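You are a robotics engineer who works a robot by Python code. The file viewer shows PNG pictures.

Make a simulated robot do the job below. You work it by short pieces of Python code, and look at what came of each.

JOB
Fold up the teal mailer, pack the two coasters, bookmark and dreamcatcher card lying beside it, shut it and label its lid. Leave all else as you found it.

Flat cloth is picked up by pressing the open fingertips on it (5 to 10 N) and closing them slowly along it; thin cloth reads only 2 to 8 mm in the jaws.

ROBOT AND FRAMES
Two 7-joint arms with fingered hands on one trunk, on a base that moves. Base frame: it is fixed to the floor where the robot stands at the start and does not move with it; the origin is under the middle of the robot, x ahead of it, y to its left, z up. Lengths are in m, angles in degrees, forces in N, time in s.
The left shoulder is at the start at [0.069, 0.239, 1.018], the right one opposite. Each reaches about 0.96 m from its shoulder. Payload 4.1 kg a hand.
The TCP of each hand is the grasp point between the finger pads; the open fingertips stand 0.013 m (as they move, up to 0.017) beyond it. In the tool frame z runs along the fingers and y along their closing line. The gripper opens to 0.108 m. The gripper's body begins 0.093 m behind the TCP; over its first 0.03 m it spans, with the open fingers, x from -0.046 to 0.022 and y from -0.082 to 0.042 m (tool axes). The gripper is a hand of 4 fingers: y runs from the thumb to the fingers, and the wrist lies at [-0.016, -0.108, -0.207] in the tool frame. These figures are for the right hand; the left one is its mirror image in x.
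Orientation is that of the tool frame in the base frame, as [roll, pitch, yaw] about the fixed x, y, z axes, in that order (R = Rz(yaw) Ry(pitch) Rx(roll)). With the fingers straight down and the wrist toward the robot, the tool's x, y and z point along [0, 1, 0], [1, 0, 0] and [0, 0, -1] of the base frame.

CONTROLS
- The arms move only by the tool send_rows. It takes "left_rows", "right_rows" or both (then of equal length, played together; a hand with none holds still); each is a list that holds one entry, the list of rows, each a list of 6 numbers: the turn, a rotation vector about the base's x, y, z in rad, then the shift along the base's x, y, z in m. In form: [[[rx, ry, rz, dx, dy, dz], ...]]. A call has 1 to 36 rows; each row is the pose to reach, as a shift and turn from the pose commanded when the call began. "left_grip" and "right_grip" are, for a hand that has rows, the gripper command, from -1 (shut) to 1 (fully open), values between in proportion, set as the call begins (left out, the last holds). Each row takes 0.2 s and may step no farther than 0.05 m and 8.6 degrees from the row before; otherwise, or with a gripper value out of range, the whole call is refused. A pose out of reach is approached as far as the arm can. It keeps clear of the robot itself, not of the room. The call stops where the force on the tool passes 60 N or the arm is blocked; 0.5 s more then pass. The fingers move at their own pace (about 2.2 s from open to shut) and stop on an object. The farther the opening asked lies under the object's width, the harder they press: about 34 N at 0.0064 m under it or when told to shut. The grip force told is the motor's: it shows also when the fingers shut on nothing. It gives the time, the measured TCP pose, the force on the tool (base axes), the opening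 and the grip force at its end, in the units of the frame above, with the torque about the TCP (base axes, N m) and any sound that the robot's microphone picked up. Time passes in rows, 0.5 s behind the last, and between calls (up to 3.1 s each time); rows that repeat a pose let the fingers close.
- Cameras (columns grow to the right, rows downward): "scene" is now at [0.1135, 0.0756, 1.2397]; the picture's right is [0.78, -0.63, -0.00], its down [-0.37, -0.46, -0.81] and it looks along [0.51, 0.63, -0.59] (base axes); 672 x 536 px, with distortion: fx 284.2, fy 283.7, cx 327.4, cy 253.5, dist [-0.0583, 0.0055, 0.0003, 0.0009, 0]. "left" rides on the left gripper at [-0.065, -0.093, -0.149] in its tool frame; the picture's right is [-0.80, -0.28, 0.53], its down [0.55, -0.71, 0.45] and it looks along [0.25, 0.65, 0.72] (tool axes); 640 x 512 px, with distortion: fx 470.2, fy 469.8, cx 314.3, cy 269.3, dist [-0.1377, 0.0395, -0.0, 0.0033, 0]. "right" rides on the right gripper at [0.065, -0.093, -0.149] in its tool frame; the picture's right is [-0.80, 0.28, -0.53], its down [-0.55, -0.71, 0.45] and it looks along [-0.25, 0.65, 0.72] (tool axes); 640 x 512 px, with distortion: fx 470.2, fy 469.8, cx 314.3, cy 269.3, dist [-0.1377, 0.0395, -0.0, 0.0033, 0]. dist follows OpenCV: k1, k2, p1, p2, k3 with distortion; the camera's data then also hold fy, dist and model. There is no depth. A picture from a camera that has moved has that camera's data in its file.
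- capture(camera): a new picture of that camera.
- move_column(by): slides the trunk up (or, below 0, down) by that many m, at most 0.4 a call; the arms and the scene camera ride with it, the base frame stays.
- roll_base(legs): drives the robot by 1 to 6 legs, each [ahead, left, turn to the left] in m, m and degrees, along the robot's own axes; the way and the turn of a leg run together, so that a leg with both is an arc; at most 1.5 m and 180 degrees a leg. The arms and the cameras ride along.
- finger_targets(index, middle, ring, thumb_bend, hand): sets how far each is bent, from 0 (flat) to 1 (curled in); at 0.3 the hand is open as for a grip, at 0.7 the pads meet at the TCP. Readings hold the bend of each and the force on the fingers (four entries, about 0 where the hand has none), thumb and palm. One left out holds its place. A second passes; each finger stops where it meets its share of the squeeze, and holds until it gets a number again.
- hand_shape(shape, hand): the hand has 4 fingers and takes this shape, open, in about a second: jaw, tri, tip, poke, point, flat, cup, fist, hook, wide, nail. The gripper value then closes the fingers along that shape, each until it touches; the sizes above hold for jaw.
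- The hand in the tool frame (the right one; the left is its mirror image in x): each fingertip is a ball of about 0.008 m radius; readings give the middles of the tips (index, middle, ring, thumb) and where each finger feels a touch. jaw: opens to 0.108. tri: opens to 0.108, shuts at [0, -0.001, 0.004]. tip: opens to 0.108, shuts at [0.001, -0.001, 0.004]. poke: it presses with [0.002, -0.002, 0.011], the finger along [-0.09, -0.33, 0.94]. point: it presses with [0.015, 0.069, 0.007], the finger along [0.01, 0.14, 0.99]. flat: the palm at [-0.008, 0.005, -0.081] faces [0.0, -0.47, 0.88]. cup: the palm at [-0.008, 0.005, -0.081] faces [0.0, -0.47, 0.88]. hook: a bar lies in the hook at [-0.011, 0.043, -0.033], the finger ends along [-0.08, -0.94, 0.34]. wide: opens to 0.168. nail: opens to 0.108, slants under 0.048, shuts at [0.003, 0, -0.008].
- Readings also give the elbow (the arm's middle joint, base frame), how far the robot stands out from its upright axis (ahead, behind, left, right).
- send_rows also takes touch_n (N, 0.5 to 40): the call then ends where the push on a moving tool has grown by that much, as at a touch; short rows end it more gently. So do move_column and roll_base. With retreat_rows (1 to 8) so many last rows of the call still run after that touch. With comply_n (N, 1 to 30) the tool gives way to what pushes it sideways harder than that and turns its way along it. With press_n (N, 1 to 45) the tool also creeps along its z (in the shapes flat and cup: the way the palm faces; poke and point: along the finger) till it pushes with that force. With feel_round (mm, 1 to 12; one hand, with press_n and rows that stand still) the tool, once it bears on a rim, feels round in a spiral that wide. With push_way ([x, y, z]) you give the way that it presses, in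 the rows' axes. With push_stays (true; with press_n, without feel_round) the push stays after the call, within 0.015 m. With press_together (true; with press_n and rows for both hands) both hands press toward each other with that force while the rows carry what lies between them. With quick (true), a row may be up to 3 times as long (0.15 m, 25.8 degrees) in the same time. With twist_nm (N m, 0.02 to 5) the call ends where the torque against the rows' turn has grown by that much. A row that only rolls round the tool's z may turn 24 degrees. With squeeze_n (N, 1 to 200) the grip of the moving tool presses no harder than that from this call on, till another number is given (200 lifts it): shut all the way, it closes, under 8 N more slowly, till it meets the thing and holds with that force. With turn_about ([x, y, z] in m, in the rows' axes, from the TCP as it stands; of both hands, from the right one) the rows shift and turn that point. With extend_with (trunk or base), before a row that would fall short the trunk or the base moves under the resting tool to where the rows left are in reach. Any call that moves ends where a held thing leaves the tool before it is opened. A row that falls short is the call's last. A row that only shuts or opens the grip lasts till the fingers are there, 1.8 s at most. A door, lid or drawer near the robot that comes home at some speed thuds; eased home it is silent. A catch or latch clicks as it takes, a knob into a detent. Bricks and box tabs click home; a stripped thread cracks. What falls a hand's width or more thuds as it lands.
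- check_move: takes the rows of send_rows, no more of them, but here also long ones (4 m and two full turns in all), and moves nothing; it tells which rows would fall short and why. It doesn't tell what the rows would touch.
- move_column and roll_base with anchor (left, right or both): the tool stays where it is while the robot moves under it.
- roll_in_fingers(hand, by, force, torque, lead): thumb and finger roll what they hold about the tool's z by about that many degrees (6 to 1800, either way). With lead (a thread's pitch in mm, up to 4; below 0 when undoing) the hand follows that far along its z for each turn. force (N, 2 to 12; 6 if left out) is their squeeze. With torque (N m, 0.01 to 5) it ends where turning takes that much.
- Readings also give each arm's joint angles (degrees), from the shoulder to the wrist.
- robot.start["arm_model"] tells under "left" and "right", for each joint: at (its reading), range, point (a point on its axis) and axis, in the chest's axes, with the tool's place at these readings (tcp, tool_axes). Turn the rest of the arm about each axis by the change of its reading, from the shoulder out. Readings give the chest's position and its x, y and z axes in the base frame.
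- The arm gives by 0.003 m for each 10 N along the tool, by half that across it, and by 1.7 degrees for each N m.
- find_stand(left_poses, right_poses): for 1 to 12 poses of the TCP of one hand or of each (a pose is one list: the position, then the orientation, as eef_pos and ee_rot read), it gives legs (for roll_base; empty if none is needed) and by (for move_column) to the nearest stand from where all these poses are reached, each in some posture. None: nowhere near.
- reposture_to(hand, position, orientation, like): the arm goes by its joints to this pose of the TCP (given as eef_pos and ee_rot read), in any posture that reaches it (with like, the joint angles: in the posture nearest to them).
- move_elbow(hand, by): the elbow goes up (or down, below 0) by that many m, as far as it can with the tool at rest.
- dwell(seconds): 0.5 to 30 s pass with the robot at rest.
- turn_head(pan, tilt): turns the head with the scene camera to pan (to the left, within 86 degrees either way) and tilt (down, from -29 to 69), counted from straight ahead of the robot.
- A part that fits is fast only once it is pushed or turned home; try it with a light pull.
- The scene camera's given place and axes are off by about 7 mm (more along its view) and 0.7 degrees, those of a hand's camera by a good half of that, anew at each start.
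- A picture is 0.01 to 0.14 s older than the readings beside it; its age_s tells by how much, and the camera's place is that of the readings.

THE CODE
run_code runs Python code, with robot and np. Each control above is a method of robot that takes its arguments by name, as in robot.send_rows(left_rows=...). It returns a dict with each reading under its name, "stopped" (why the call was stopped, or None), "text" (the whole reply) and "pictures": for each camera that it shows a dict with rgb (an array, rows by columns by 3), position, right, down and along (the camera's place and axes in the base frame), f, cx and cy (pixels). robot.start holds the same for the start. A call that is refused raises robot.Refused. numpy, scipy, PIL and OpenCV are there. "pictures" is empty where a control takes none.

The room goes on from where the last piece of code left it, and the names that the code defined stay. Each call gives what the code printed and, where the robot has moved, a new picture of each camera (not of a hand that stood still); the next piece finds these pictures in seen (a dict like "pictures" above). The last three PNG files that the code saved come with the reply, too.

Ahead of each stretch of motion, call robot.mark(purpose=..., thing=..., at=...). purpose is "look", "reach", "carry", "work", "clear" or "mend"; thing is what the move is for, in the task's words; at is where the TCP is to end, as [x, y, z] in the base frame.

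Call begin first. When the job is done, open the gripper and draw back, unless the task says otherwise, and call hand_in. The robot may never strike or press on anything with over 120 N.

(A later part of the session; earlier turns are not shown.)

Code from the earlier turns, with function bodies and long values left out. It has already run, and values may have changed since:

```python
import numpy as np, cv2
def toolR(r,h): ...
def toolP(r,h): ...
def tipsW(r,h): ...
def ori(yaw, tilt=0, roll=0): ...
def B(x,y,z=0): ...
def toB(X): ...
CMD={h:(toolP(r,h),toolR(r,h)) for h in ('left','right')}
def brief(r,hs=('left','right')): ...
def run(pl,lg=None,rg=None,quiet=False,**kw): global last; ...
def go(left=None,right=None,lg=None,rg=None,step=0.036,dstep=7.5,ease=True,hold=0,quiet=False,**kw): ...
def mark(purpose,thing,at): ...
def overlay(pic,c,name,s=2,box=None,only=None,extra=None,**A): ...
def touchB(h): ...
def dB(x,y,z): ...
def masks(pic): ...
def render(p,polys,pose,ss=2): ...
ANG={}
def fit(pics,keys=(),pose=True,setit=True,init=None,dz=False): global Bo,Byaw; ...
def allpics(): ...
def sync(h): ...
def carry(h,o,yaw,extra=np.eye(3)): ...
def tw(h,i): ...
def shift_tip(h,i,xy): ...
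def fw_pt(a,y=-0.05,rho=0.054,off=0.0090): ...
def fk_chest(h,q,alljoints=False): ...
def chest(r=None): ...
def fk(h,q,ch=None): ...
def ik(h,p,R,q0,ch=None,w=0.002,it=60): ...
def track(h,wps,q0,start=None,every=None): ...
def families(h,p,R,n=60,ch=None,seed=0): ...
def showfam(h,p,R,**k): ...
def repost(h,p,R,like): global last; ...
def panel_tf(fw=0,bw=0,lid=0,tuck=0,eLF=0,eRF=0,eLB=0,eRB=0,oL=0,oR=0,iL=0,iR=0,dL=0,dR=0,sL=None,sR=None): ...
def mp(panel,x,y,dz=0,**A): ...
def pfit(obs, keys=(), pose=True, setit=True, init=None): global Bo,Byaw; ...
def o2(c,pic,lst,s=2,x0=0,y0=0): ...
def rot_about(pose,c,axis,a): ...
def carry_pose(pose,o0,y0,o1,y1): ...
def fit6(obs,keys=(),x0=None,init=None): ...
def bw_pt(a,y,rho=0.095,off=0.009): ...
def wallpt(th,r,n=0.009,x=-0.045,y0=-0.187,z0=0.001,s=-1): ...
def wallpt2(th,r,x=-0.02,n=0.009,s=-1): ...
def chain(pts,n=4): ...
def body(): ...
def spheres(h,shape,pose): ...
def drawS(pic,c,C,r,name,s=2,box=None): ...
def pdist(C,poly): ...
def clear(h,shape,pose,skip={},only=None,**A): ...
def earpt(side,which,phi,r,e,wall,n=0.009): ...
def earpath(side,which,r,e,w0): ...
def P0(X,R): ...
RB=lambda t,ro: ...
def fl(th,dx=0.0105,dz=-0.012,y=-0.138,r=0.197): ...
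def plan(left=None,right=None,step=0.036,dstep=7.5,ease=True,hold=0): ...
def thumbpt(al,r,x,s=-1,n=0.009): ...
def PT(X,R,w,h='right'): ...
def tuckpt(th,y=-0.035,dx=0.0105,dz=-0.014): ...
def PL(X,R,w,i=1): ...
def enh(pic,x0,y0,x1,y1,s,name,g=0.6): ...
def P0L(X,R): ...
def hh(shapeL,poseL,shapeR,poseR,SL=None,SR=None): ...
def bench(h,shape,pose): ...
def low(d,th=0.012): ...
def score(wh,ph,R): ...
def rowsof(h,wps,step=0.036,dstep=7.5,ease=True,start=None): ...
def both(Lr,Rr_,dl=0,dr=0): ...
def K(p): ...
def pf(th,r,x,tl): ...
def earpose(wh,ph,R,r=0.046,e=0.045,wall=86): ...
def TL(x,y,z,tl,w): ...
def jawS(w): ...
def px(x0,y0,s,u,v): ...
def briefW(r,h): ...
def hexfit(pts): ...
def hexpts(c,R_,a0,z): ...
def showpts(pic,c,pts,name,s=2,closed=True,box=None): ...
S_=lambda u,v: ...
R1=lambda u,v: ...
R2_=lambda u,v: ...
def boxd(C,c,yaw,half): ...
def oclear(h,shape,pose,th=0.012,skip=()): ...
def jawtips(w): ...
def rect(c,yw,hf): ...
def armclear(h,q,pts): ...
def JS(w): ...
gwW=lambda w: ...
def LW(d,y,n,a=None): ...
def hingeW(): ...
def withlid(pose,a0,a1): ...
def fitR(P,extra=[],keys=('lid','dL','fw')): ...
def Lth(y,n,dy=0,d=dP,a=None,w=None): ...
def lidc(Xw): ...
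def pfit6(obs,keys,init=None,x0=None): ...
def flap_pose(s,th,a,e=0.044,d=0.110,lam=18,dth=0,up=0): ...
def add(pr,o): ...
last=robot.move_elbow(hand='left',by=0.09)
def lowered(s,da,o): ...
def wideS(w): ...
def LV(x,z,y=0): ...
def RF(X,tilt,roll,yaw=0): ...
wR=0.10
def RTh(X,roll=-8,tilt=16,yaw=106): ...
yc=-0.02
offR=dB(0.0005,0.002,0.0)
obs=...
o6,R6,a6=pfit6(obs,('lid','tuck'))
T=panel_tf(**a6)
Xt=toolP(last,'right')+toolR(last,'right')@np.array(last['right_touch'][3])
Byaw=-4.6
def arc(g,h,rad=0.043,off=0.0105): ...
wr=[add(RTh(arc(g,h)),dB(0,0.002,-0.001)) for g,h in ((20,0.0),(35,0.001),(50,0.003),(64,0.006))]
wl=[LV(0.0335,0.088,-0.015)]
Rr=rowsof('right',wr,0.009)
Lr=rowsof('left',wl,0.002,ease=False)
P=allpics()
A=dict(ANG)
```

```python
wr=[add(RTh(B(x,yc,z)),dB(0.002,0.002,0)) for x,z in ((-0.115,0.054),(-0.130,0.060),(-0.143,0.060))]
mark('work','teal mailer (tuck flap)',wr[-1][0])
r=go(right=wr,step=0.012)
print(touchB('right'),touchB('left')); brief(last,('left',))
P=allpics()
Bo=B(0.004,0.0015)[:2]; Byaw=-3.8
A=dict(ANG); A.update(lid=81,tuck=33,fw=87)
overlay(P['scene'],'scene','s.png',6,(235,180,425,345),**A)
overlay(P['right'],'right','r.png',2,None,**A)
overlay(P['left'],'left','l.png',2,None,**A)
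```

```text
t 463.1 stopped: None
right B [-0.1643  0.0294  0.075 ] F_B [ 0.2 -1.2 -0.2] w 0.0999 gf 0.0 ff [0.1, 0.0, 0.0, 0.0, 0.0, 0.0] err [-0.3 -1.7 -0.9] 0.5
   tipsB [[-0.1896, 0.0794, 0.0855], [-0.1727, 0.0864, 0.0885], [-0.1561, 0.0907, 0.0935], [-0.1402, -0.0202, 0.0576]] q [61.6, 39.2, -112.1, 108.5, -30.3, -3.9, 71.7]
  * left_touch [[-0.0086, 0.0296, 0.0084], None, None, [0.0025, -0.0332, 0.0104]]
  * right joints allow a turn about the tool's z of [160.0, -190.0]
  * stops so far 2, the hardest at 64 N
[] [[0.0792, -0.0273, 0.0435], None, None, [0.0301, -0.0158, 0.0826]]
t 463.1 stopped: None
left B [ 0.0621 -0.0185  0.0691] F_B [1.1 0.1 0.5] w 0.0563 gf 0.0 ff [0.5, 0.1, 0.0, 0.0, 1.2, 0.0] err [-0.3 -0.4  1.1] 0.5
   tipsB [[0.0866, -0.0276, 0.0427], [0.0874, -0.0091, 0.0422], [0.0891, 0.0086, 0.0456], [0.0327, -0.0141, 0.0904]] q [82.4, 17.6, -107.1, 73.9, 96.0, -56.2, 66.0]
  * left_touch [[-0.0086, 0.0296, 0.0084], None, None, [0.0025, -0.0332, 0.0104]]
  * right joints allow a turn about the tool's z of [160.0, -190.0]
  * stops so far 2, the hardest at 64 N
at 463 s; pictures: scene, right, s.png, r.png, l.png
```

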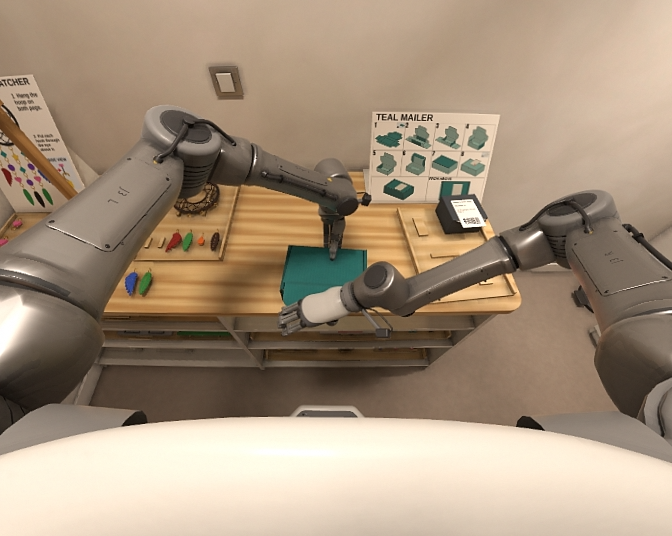

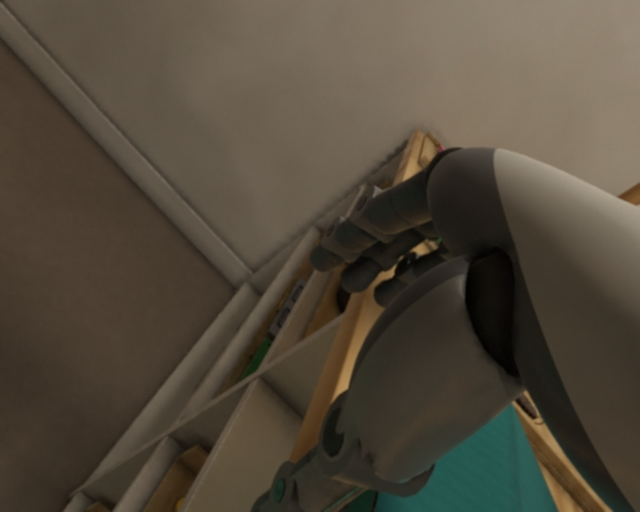

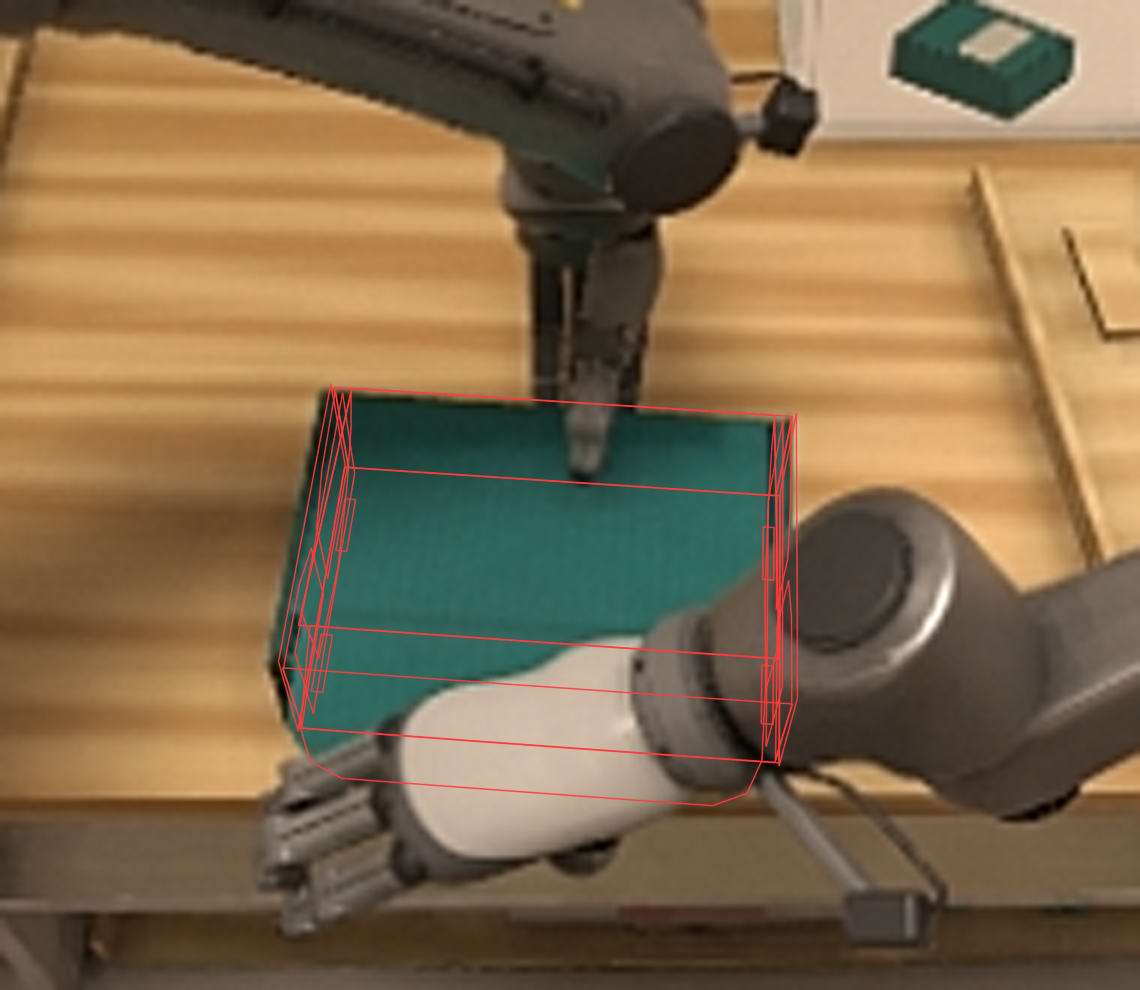

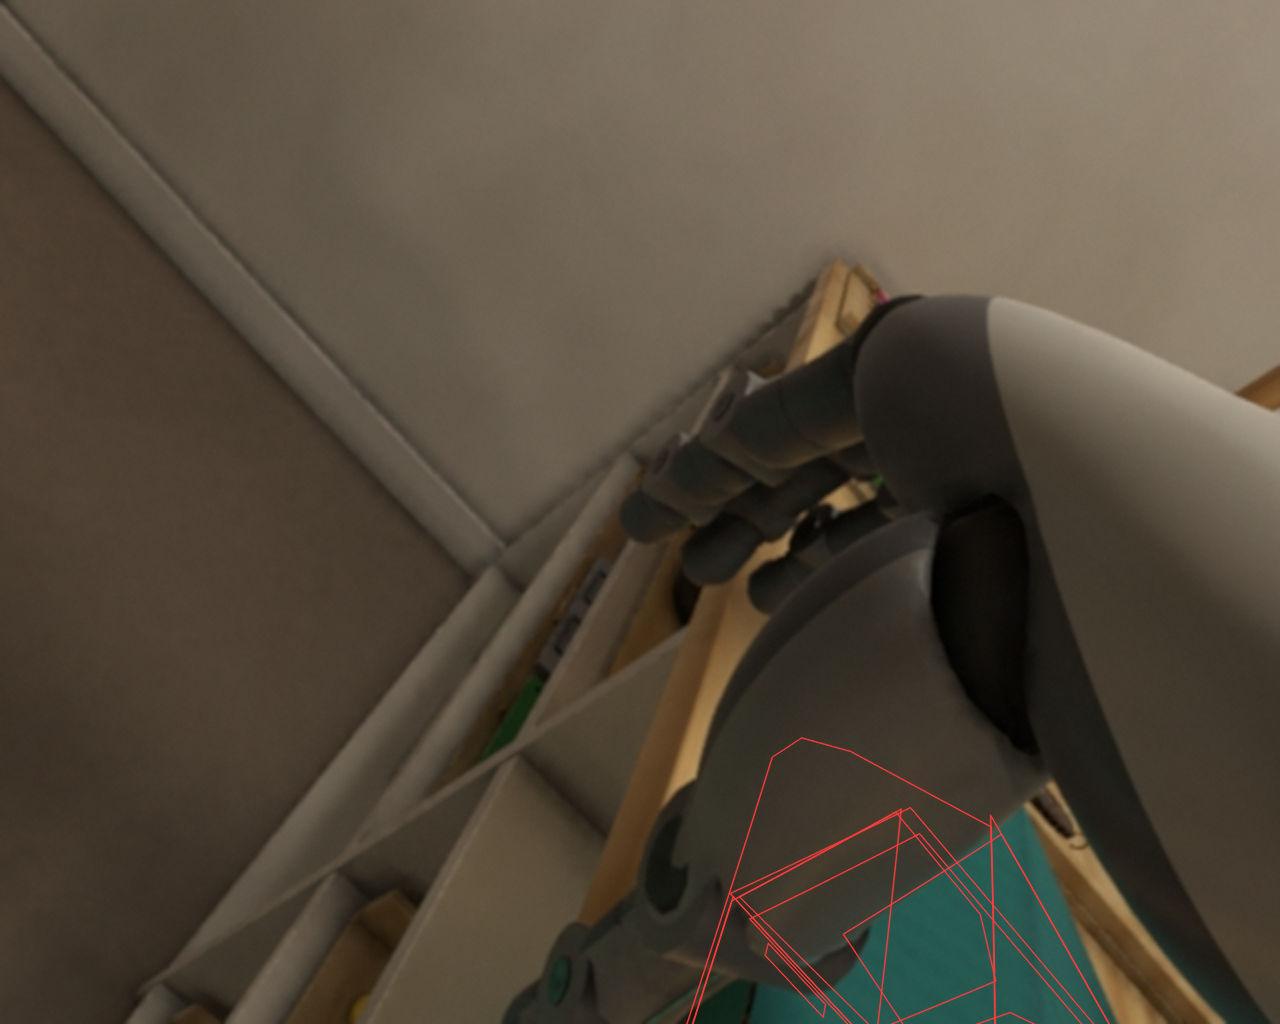

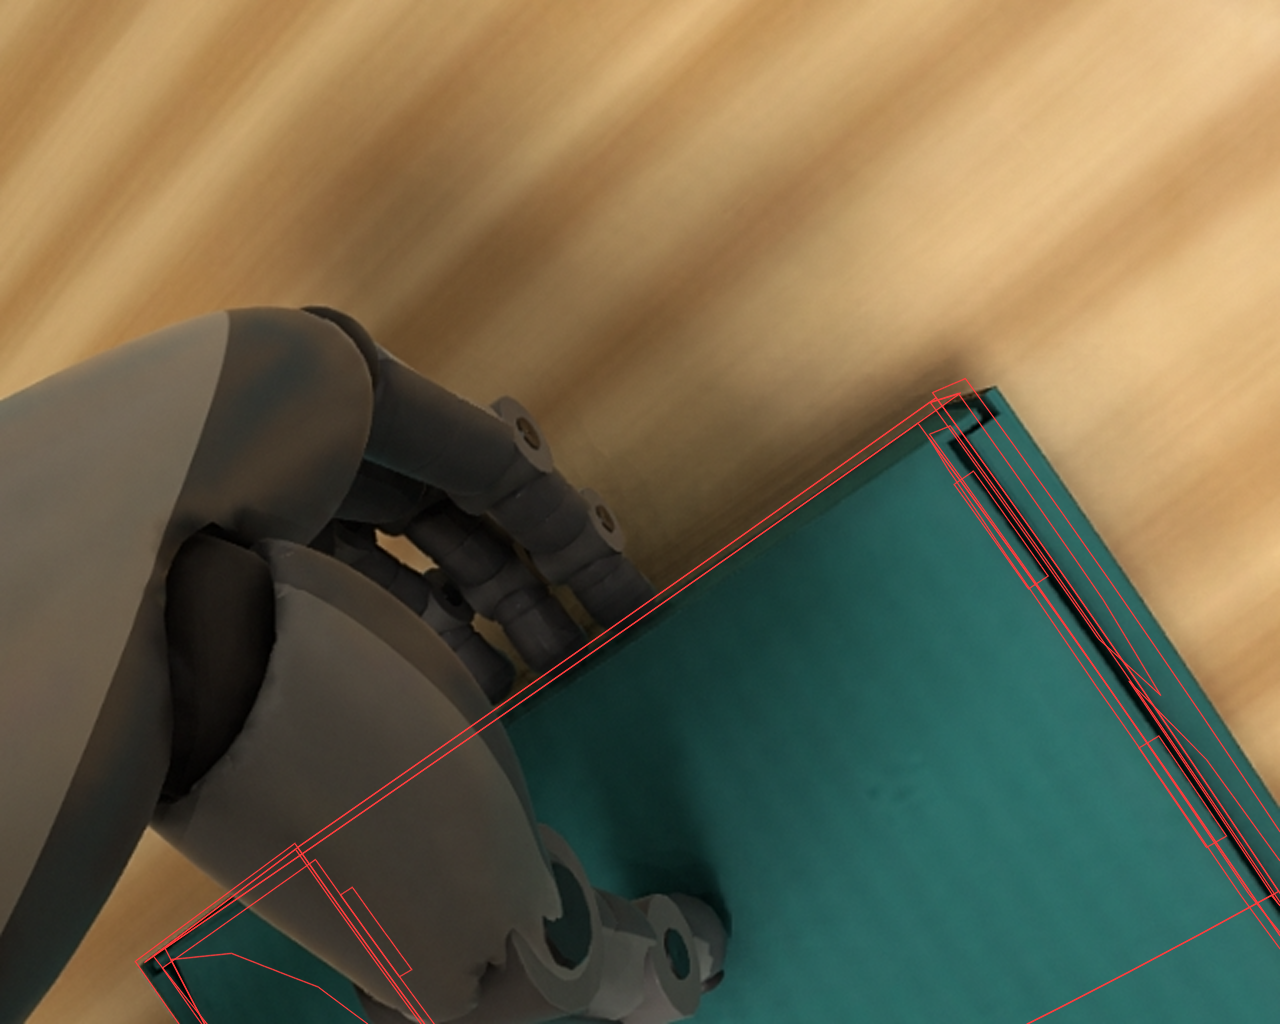

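```python
enh(P['scene'],272,262,322,322,16,'s.png',0.7)
enh(P['right'],300,380,600,512,4,'r.png',0.6)
print(touchB('left'))
```

```text
[[0.0748, -0.0298, 0.0435], None, None, [0.0258, -0.0177, 0.0826]]
at 463 s; pictures: s.png, r.png
```

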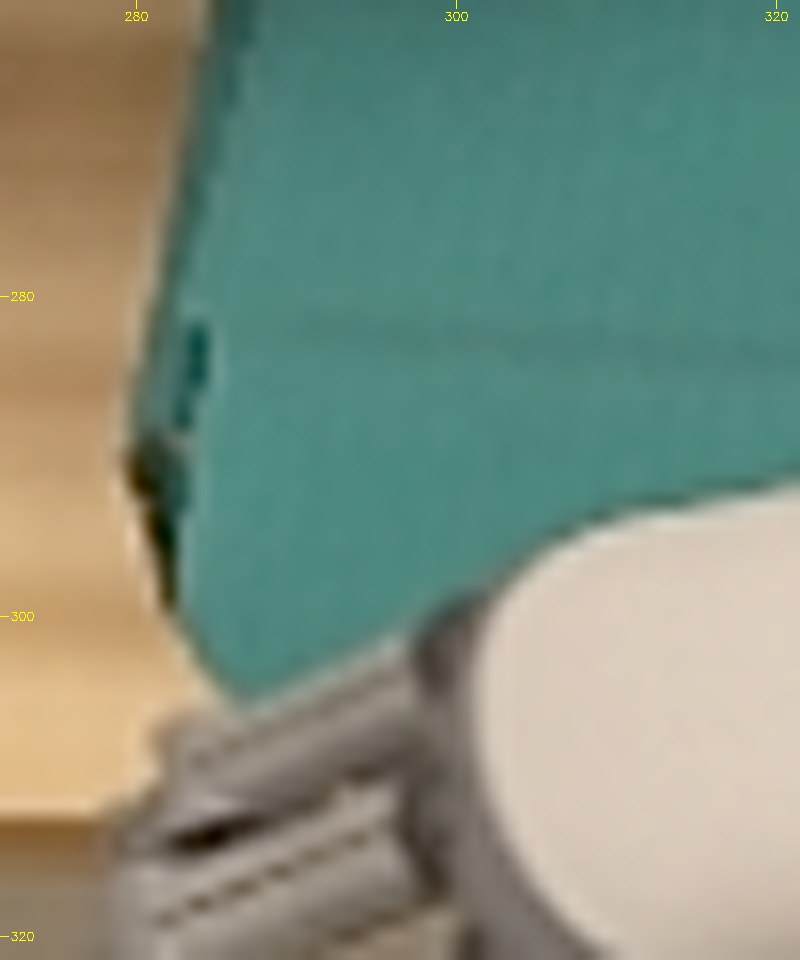

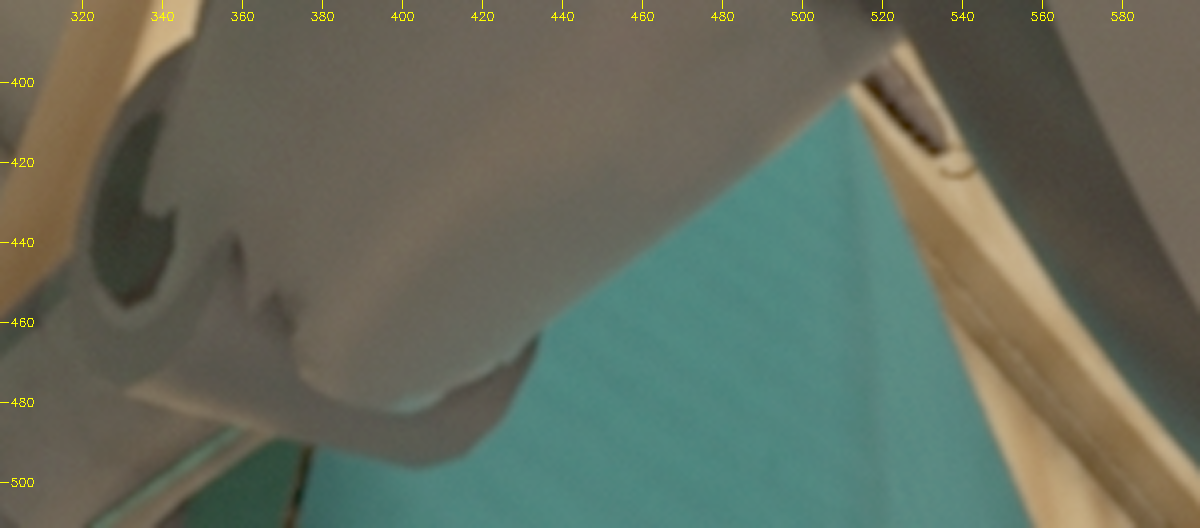

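```python
ANG.update(lid=78,tuck=28,fw=87,bw=90)
obs=o2('right',P['right'],[('tuck',((0.353,-0.07),(0.353,0.07)),(305,455)),('tuck',((0.353,-0.07),(0.353,0.07)),(290,520)),('lid',((0.29,-0.1,-0.001),(0.29,0.1,-0.001)),(850,200)),('lid',((0.29,-0.1,-0.001),(0.29,0.1,-0.001)),(880,480)),('lid',((0.15,0.1025,-0.001),(0.28,0.1025,-0.001)),(1030,520))],4,300,380)
obs+=o2('scene',P['scene'],[('lid',((0.29,-0.1,-0.001),(0.29,0.1,-0.001)),(400,333)),('lid',((0.29,-0.1,-0.001),(0.29,0.1,-0.001)),(750,357)),('tuck',(0.347,0.092),(222,695))],16,272,262)
obs+=o2('left',P['left'],[('oR',(0.076,-0.1835,-0.001),(995,386)),('lid',(0.1475,-0.1025,-0.001),(948,444)),('oL',(0.076,0.1835,-0.001),(141,962)),('lid',((0.1445,-0.1),(0.1445,0.1)),(600,662))])
obs+=o2('scene',P['scene'],[('oL',(0.076,0.1835,-0.001),(322,392)),('oL',(-0.076,0.1835,-0.001),(269,660))],6,235,180)
pfit(obs,keys=('lid','tuck'))
print('tip',mp('tuck',0.353,yc),'crease',mp('lid',0.29,yc),'thumb',toB(tipsW(last,'right')[3]),touchB('left'))
```

```text
pfit [ 0.5428  0.4557 -4.2526] {'lid': (77.4, 0.3), 'tuck': (26.1, 1.9)} res [-0.  -0.3  0.4 -0.9  2.  -0.5 -0.8  0.7 -0.8  0.2  0.7 -0.6  0.   0.5  0.2 -0.   0.7  0.3  0.4 -0.3 -1.9 -1.7 -1.7 -1.6  1.  -0.6]
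tip [-0.1288 -0.02    0.0886] crease [-0.0675 -0.02    0.1032] thumb [-0.1419 -0.02    0.0576] [[0.0775, -0.0284, 0.0435], None, None, [0.0284, -0.0166, 0.0826]]
at 463 s; pictures: none, as the robot has not moved
```

```python
yc=-0.018
def tipxz(al,ta): return mp('tuck',0.353,yc,lid=90-al,tuck=ta)
def Rtip(al,ta,roll,dz=-0.010,dx=-0.0095): 
    t=tipxz(al,ta); return add(RTh(B(t[0]+dx,yc,t[2]+dz),roll),dB(0.002,0.002,0.0008))
MT=np.array([0.0096,0.0367,0.0042])
fm0=toB(CMD['left'][0]+CMD['left'][1]@MT); print(fm0)
def LM(z,tilt,dx=0):
    R=ori(-4.6,tilt,0); return (B(fm0[0]+dx,fm0[1],z)-R@MT,R)
def Lalpha(pr):
    t=toB(pr[0]+pr[1]@np.array([0.0029,-0.0355,0.0031])); v=t-[0.0755,0,0.0715]; r_=np.hypot(v[0],v[2])
    return round(np.degrees(np.arctan2(v[2],-v[0])-np.arcsin(0.0085/r_)),1)
print(Lalpha(CMD['left']),[(z,t,Lalpha(LM(z,t))) for z,t in ((0.044,-42),(0.048,-44),(0.052,-47),(0.055,-49))])
Rr=[Rtip(12.6,26,-4,-0.018,-0.014),Rtip(12.6,26,0,-0.011,-0.012),Rtip(12.6,26,2),Rtip(12.6,31,2),Rtip(13,37,2),Rtip(14.5,43,1),Rtip(16.5,49,0),Rtip(19,56,-1),Rtip(21.5,62,-2)]
Lr=[CMD['left']]*4+[LM(0.042,-40.5),LM(0.043,-41.5),LM(0.0445,-42.5),LM(0.046,-43.5),LM(0.0475,-44.5)]
print([Lalpha(p) for p in Lr])
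mark('work','teal mailer (tuck flap)',Rtip(33,103,-5)[0])
r=run({'left':Lr,'right':Rr})
print(touchB('right'),touchB('left'), tipxz(21.5,62))
P=allpics()
A=dict(ANG); A.update(lid=90-21.5,tuck=62)
overlay(P['scene'],'scene','s.png',6,(235,180,425,345),**A)
overlay(P['right'],'right','r.png',2,None,**A)
```

```text
[ 0.0862 -0.0097  0.0412]
10.7 [(0.044, -42, np.float64(16.8)), (0.048, -44, np.float64(24.1)), (0.052, -47, np.float64(32.4)), (0.055, -49, np.float64(37.9))]
[np.float64(10.7), np.float64(10.7), np.float64(10.7), np.float64(10.7), np.float64(12.3), np.float64(14.9), np.float64(18.1), np.float64(21.2), np.float64(24.3)]
t 465.4 stopped: None
left B [ 0.0641 -0.0197  0.0774] F_B [ 5.1 -0.1 -1.6] w 0.0578 gf 0.0 ff [2.0, 2.4, 0.0, 0.0, 0.0, 0.0] err [ 1.2 -0.6  1.2] 0.2
   tipsB [[0.0875, -0.0275, 0.0489], [0.0871, -0.011, 0.0471], [0.0893, 0.0073, 0.0519], [0.0363, -0.0166, 0.1001]] q [81.6, 16.3, -104.1, 68.5, 101.2, -61.1, 59.8]
right B [-0.1411  0.0314  0.0916] F_B [-4.9  0.2 -0.4] w 0.0965 gf 0.1 ff [0.0, 0.0, 0.1, 0.0, 4.3, 0.0] err [-3.5 -1.9  0.2] 0.5
   tipsB [[-0.1649, 0.082, 0.1031], [-0.1477, 0.0889, 0.104], [-0.1307, 0.0933, 0.1071], [-0.1204, -0.0181, 0.075]] q [65.5, 39.1, -111.3, 105.0, -23.8, 4.4, 74.4]
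  * left_touch [[-0.0087, 0.0325, 0.0089], [0.0055, 0.0369, 0.013], None, None]
  * right_touch [None, None, None, [-0.0114, -0.0588, -0.0176]]
  * left joints allow a turn about the tool's z of [60.0, -50.0]
  * right joints allow a turn about the tool's z of [140.0, -70.0]
  * stops so far 2, the hardest at 64 N
[None, None, None, [-0.1137, -0.0246, 0.093]] [[0.081, -0.0286, 0.0483], [0.0813, -0.0144, 0.0422], None, None] [-0.1088 -0.018   0.0839]
at 466 s; pictures: scene, right, left, s.png, r.png
```

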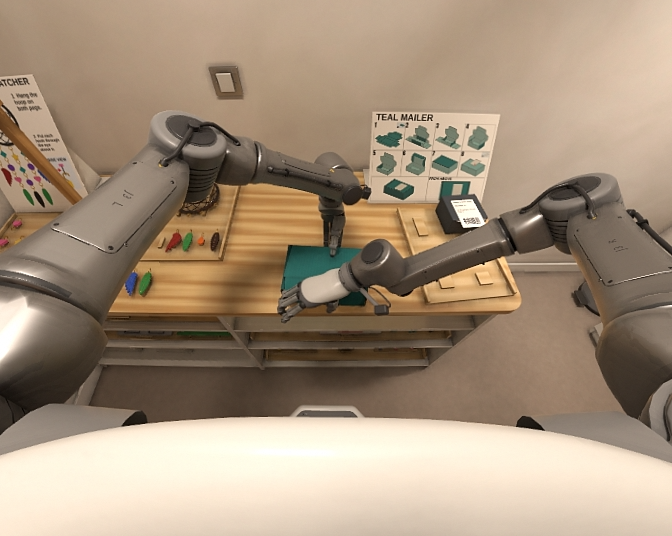

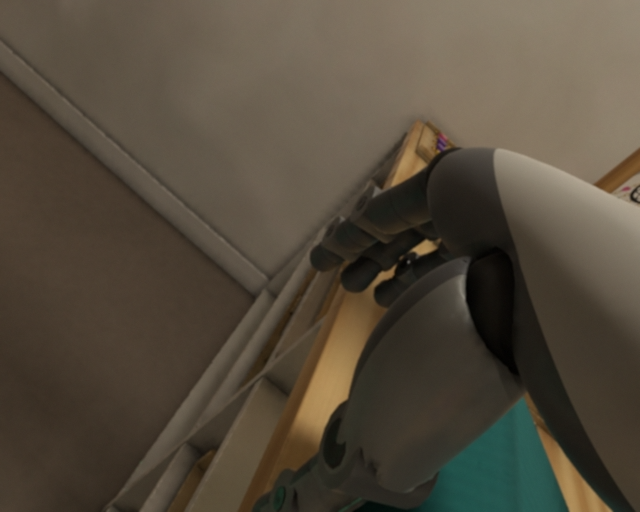

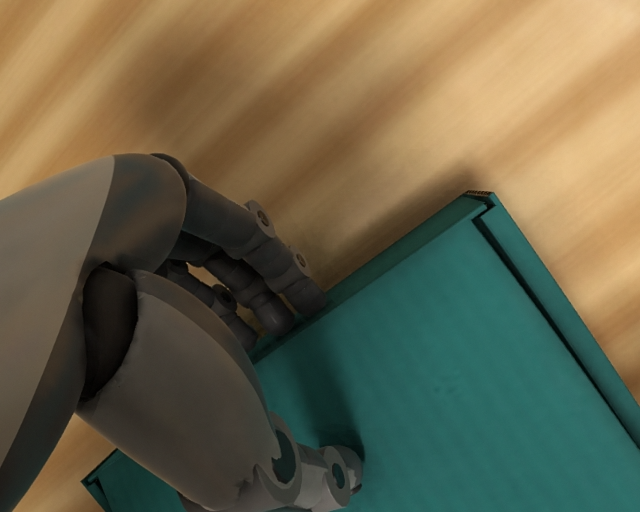

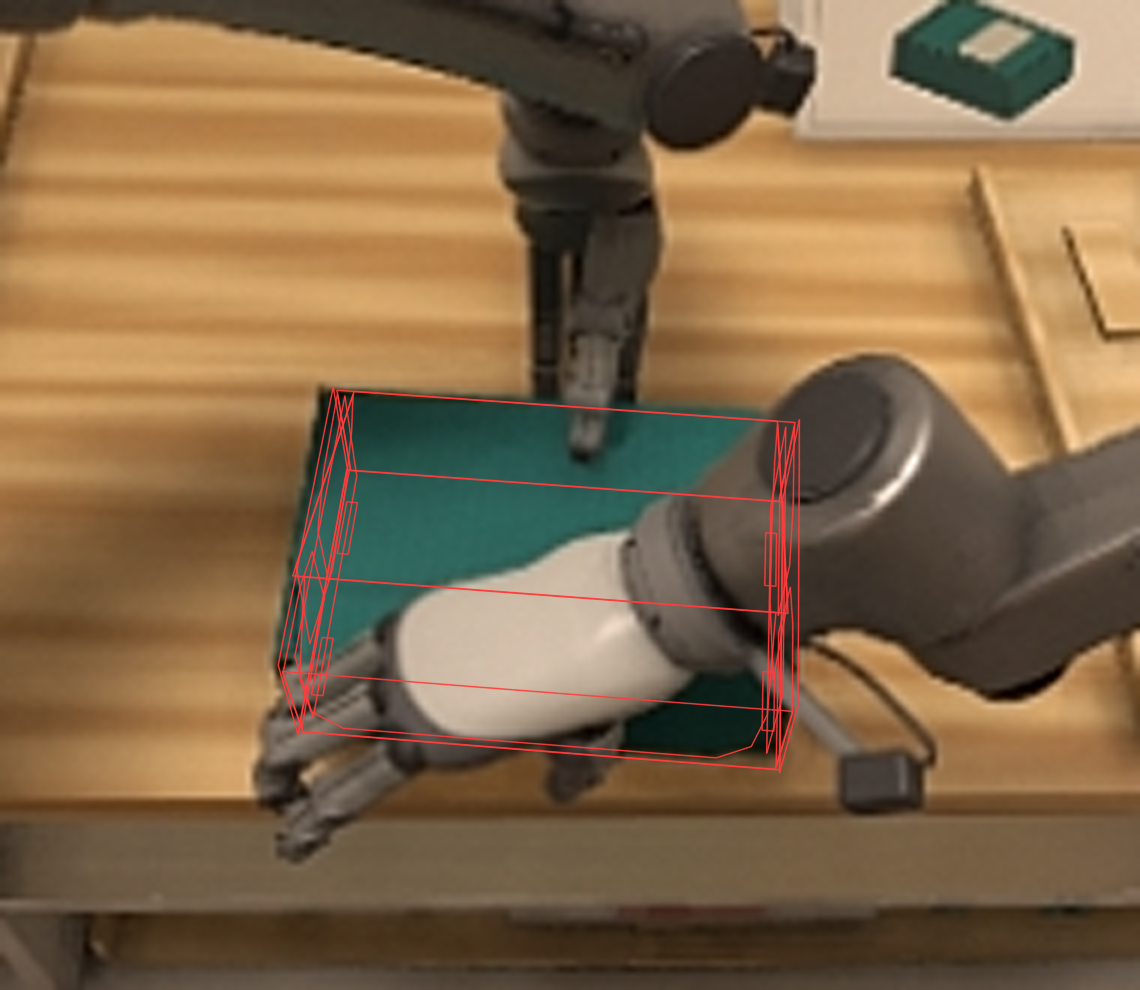

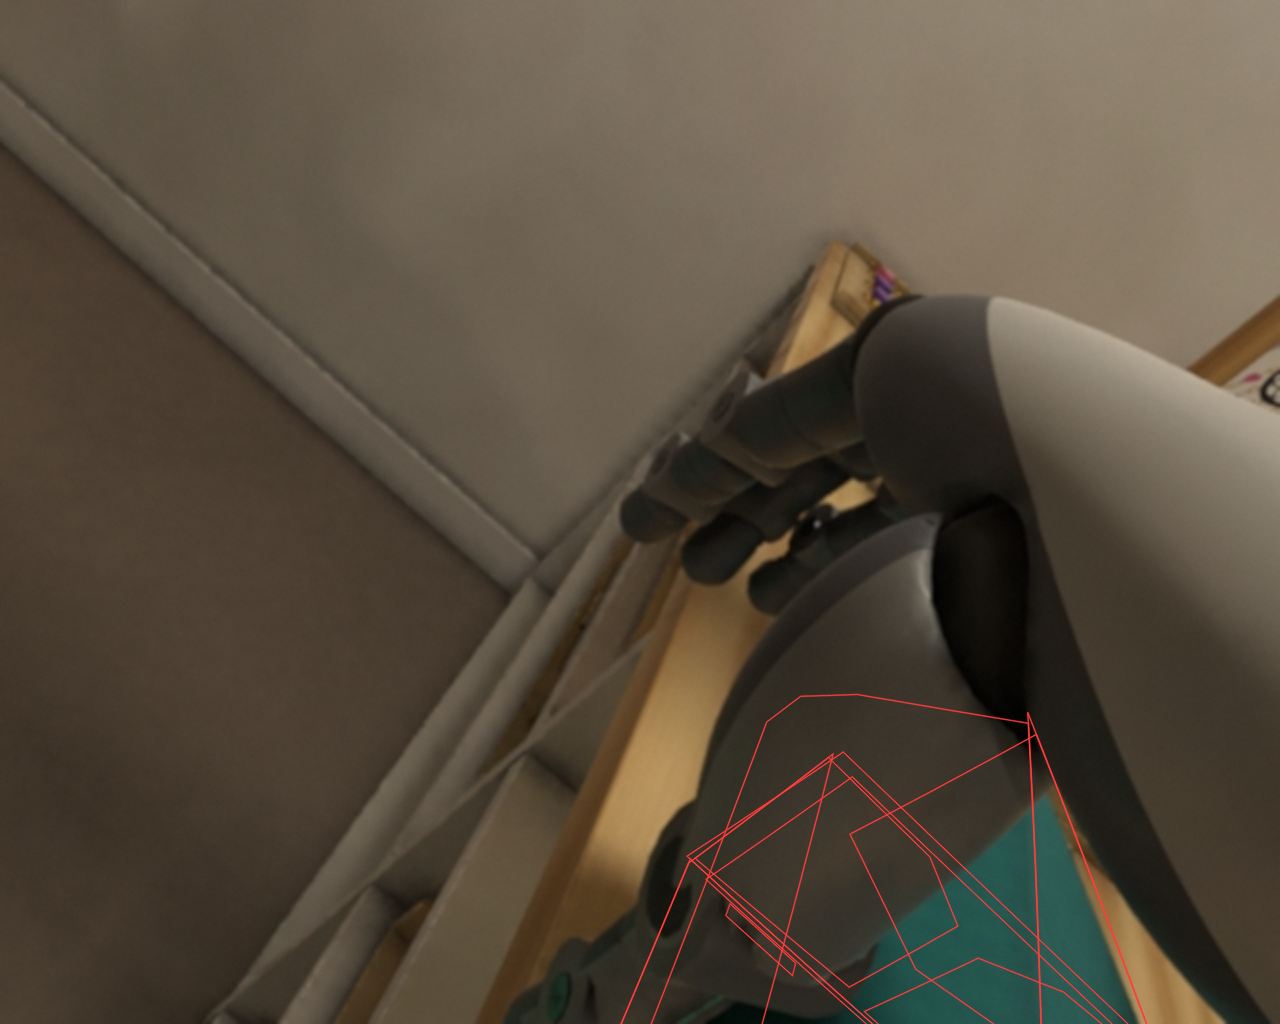

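```python
ANG.update(lid=69,tuck=54)
obs=o2('right',P['right'],[('lid',((0.29,-0.1,-0.001),(0.29,0.1,-0.001)),(1031,830)),('lid',((0.29,-0.1,-0.001),(0.29,0.1,-0.001)),(1042,1000)),('lid',((0.15,0.1025,-0.001),(0.28,0.1025,-0.001)),(1135,1015))])
obs+=o2('scene',P['scene'],[('oL',(0.076,0.1835,-0.001),(321,387)),('lid',((0.1445,-0.1),(0.1445,0.1)),(740,409)),('tuck',((0.353,-0.07),(0.353,0.07)),(680,754))],6,235,180)
obs+=o2('left',P['left'],[('oR',(0.076,-0.1835,-0.001),(495,193)),('base',(0.076,-0.114,-0.001),(468,192)),('lid',(0.1475,-0.1025,-0.001),(473,221)),('oL',(0.076,0.1835,-0.001),(81,482)),('lid',((0.1445,-0.1),(0.1445,0.1)),(350,297)),('base',((0.076,-0.1,-0.001),(0.076,0.1,-0.001)),(350,277)),('oR',((-0.076,-0.1835,-0.001),(0.076,-0.1835,-0.001)),(635,400))],1)
o6,R6,a6=pfit6(obs,('lid','tuck'))
T=panel_tf(**a6)
f6=lambda pn,x,y: toB(o6+R6@(T[pn]@np.array([x,y,0.0015,1]))[:3]).round(4)
print('hinge',f6('lid',0.1445,yc),'crease',f6('lid',0.29,yc),'tip',f6('tuck',0.353,yc),'fwtop',f6('fw',-0.1435,yc))
enh(P['left'],400,160,640,420,4,'l.png',0.7)
```

```text
o [0.5431 0.4529 0.8023] roll,pitch,yaw [-1.1  0.7] -3.1 {'lid': np.float64(70.0), 'tuck': np.float64(54.7)} res [-0.4  0.   1.6 -2.2  0.6 -1.5 -0.2 -0.   1.1 -0.7 -0.  -0.6 -0.1  0.1  1.2  0.  -0.2 -0.6  0.1  0.1 -0.6 -0.1 -0. ]
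hinge [ 0.0761 -0.0179  0.073 ] crease [-0.06   -0.0197  0.1245] tip [-0.1122 -0.0215  0.0892] fwtop [-0.0764 -0.021   0.0737]
at 466 s; pictures: l.png
```

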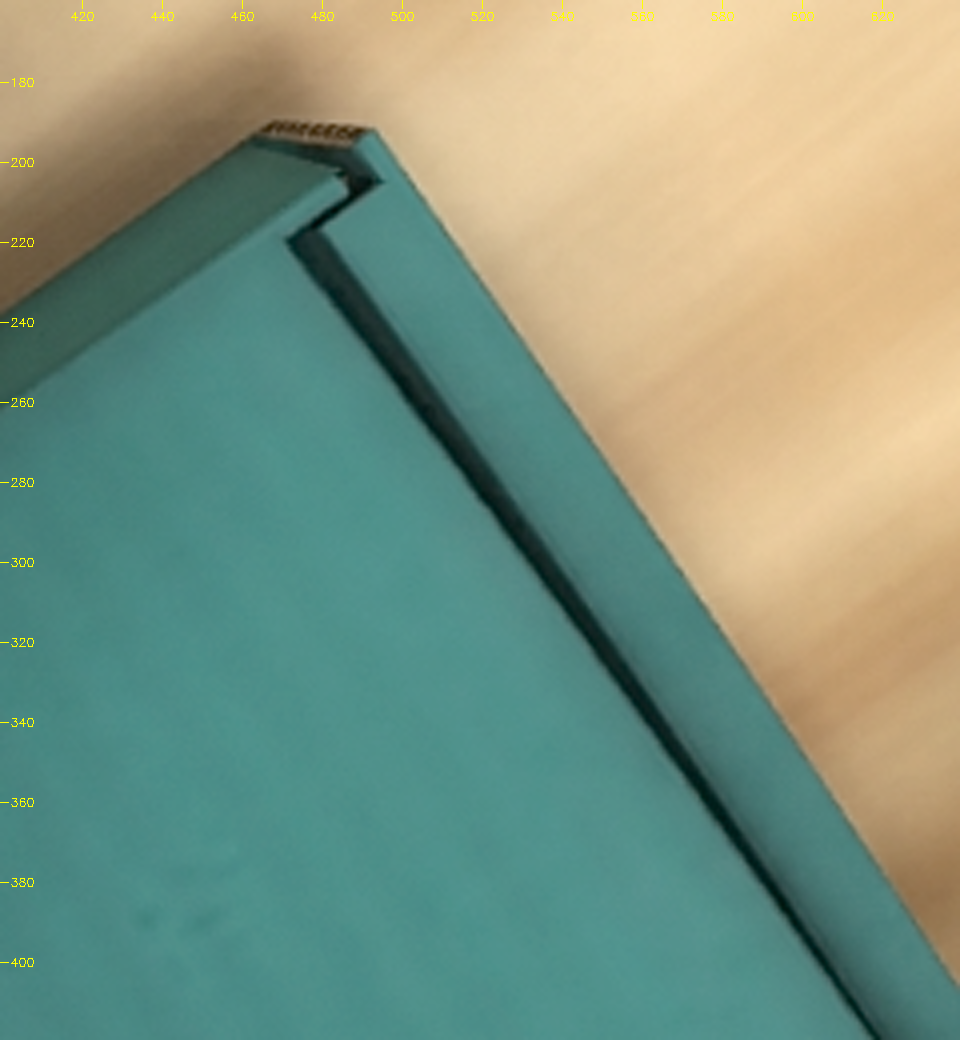

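```python
print([(t,Lalpha(LM(0.046,t))) for t in (-46,-48,-50,-52,-53)])
th0=toB(CMD['right'][0]+CMD['right'][1]@jawtips(wR)[3]); print(th0)
N=7; u=np.r_[0.6,np.ones(N-2),0.5].cumsum(); u/=u[-1]
Rr=[RTh(B(th0[0]+0.0435*t,th0[1],th0[2]+0.0095*min(1,t/0.7)),-2-2*t) for t in u]
Lr=[LM(0.0475-0.0015*t,-44.5-8.5*min(1,t*1.25+0.1)) for t in u]
r=run({'left':Lr,'right':Rr})
print(touchB('right'),touchB('left'))
P=allpics()
A=dict(ANG); A.update(lid=90-36,tuck=102)
overlay(P['scene'],'scene','s.png',6,(235,180,425,345),**A)
overlay(P['right'],'right','r.png',2,None,**A)
overlay(P['left'],'left','l.png',2,None,**A)
```

```text
[(-46, np.float64(24.7)), (-48, np.float64(27.6)), (-50, np.float64(30.6)), (-52, np.float64(33.6)), (-53, np.float64(35.1))]
[-0.1163 -0.016   0.0747]
t 467.5 stopped: None
left B [ 0.0705 -0.0207  0.0796] F_B [ 4.8 -0.1  2.6] w 0.0547 gf 0.1 ff [0.1, 3.5, 0.0, 0.1, 2.6, 0.0] err [ 3.  -1.8  1.8] 0.2
   tipsB [[0.088, -0.0299, 0.0497], [0.0874, -0.0123, 0.0503], [0.0916, 0.0063, 0.0507], [0.0464, -0.0177, 0.1062]] q [78.4, 9.2, -98.6, 49.7, 108.4, -73.3, 46.2]
right B [-0.0965  0.0329  0.1006] F_B [-3.6 -0.3 -1.3] w 0.0982 gf 0.0 ff [0.0, 0.0, 0.0, 0.0, 3.7, 0.0] err [-1.8 -0.4 -0. ] 0.6
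   tipsB [[-0.1206, 0.0833, 0.112], [-0.1035, 0.0902, 0.1135], [-0.0865, 0.0945, 0.1173], [-0.0748, -0.0167, 0.0829]] q [66.5, 39.7, -108.7, 100.6, -22.3, 9.3, 72.6]
  * left_touch [None, [0.0056, 0.0332, 0.0122], None, [0.0001, -0.0387, 0.0139]]
  * right_touch [None, None, None, [-0.0115, -0.057, -0.0174]]
  * left joints allow a turn about the tool's z of [40.0, -20.0]
  * right joints allow a turn about the tool's z of [160.0, -60.0]
  * stops so far 2, the hardest at 64 N
[None, None, None, [-0.0697, -0.0215, 0.1025]] [None, [0.0807, -0.0153, 0.0457], None, [0.0361, -0.0203, 0.1022]]
at 468 s; pictures: scene, right, left, s.png, r.png, l.png
```

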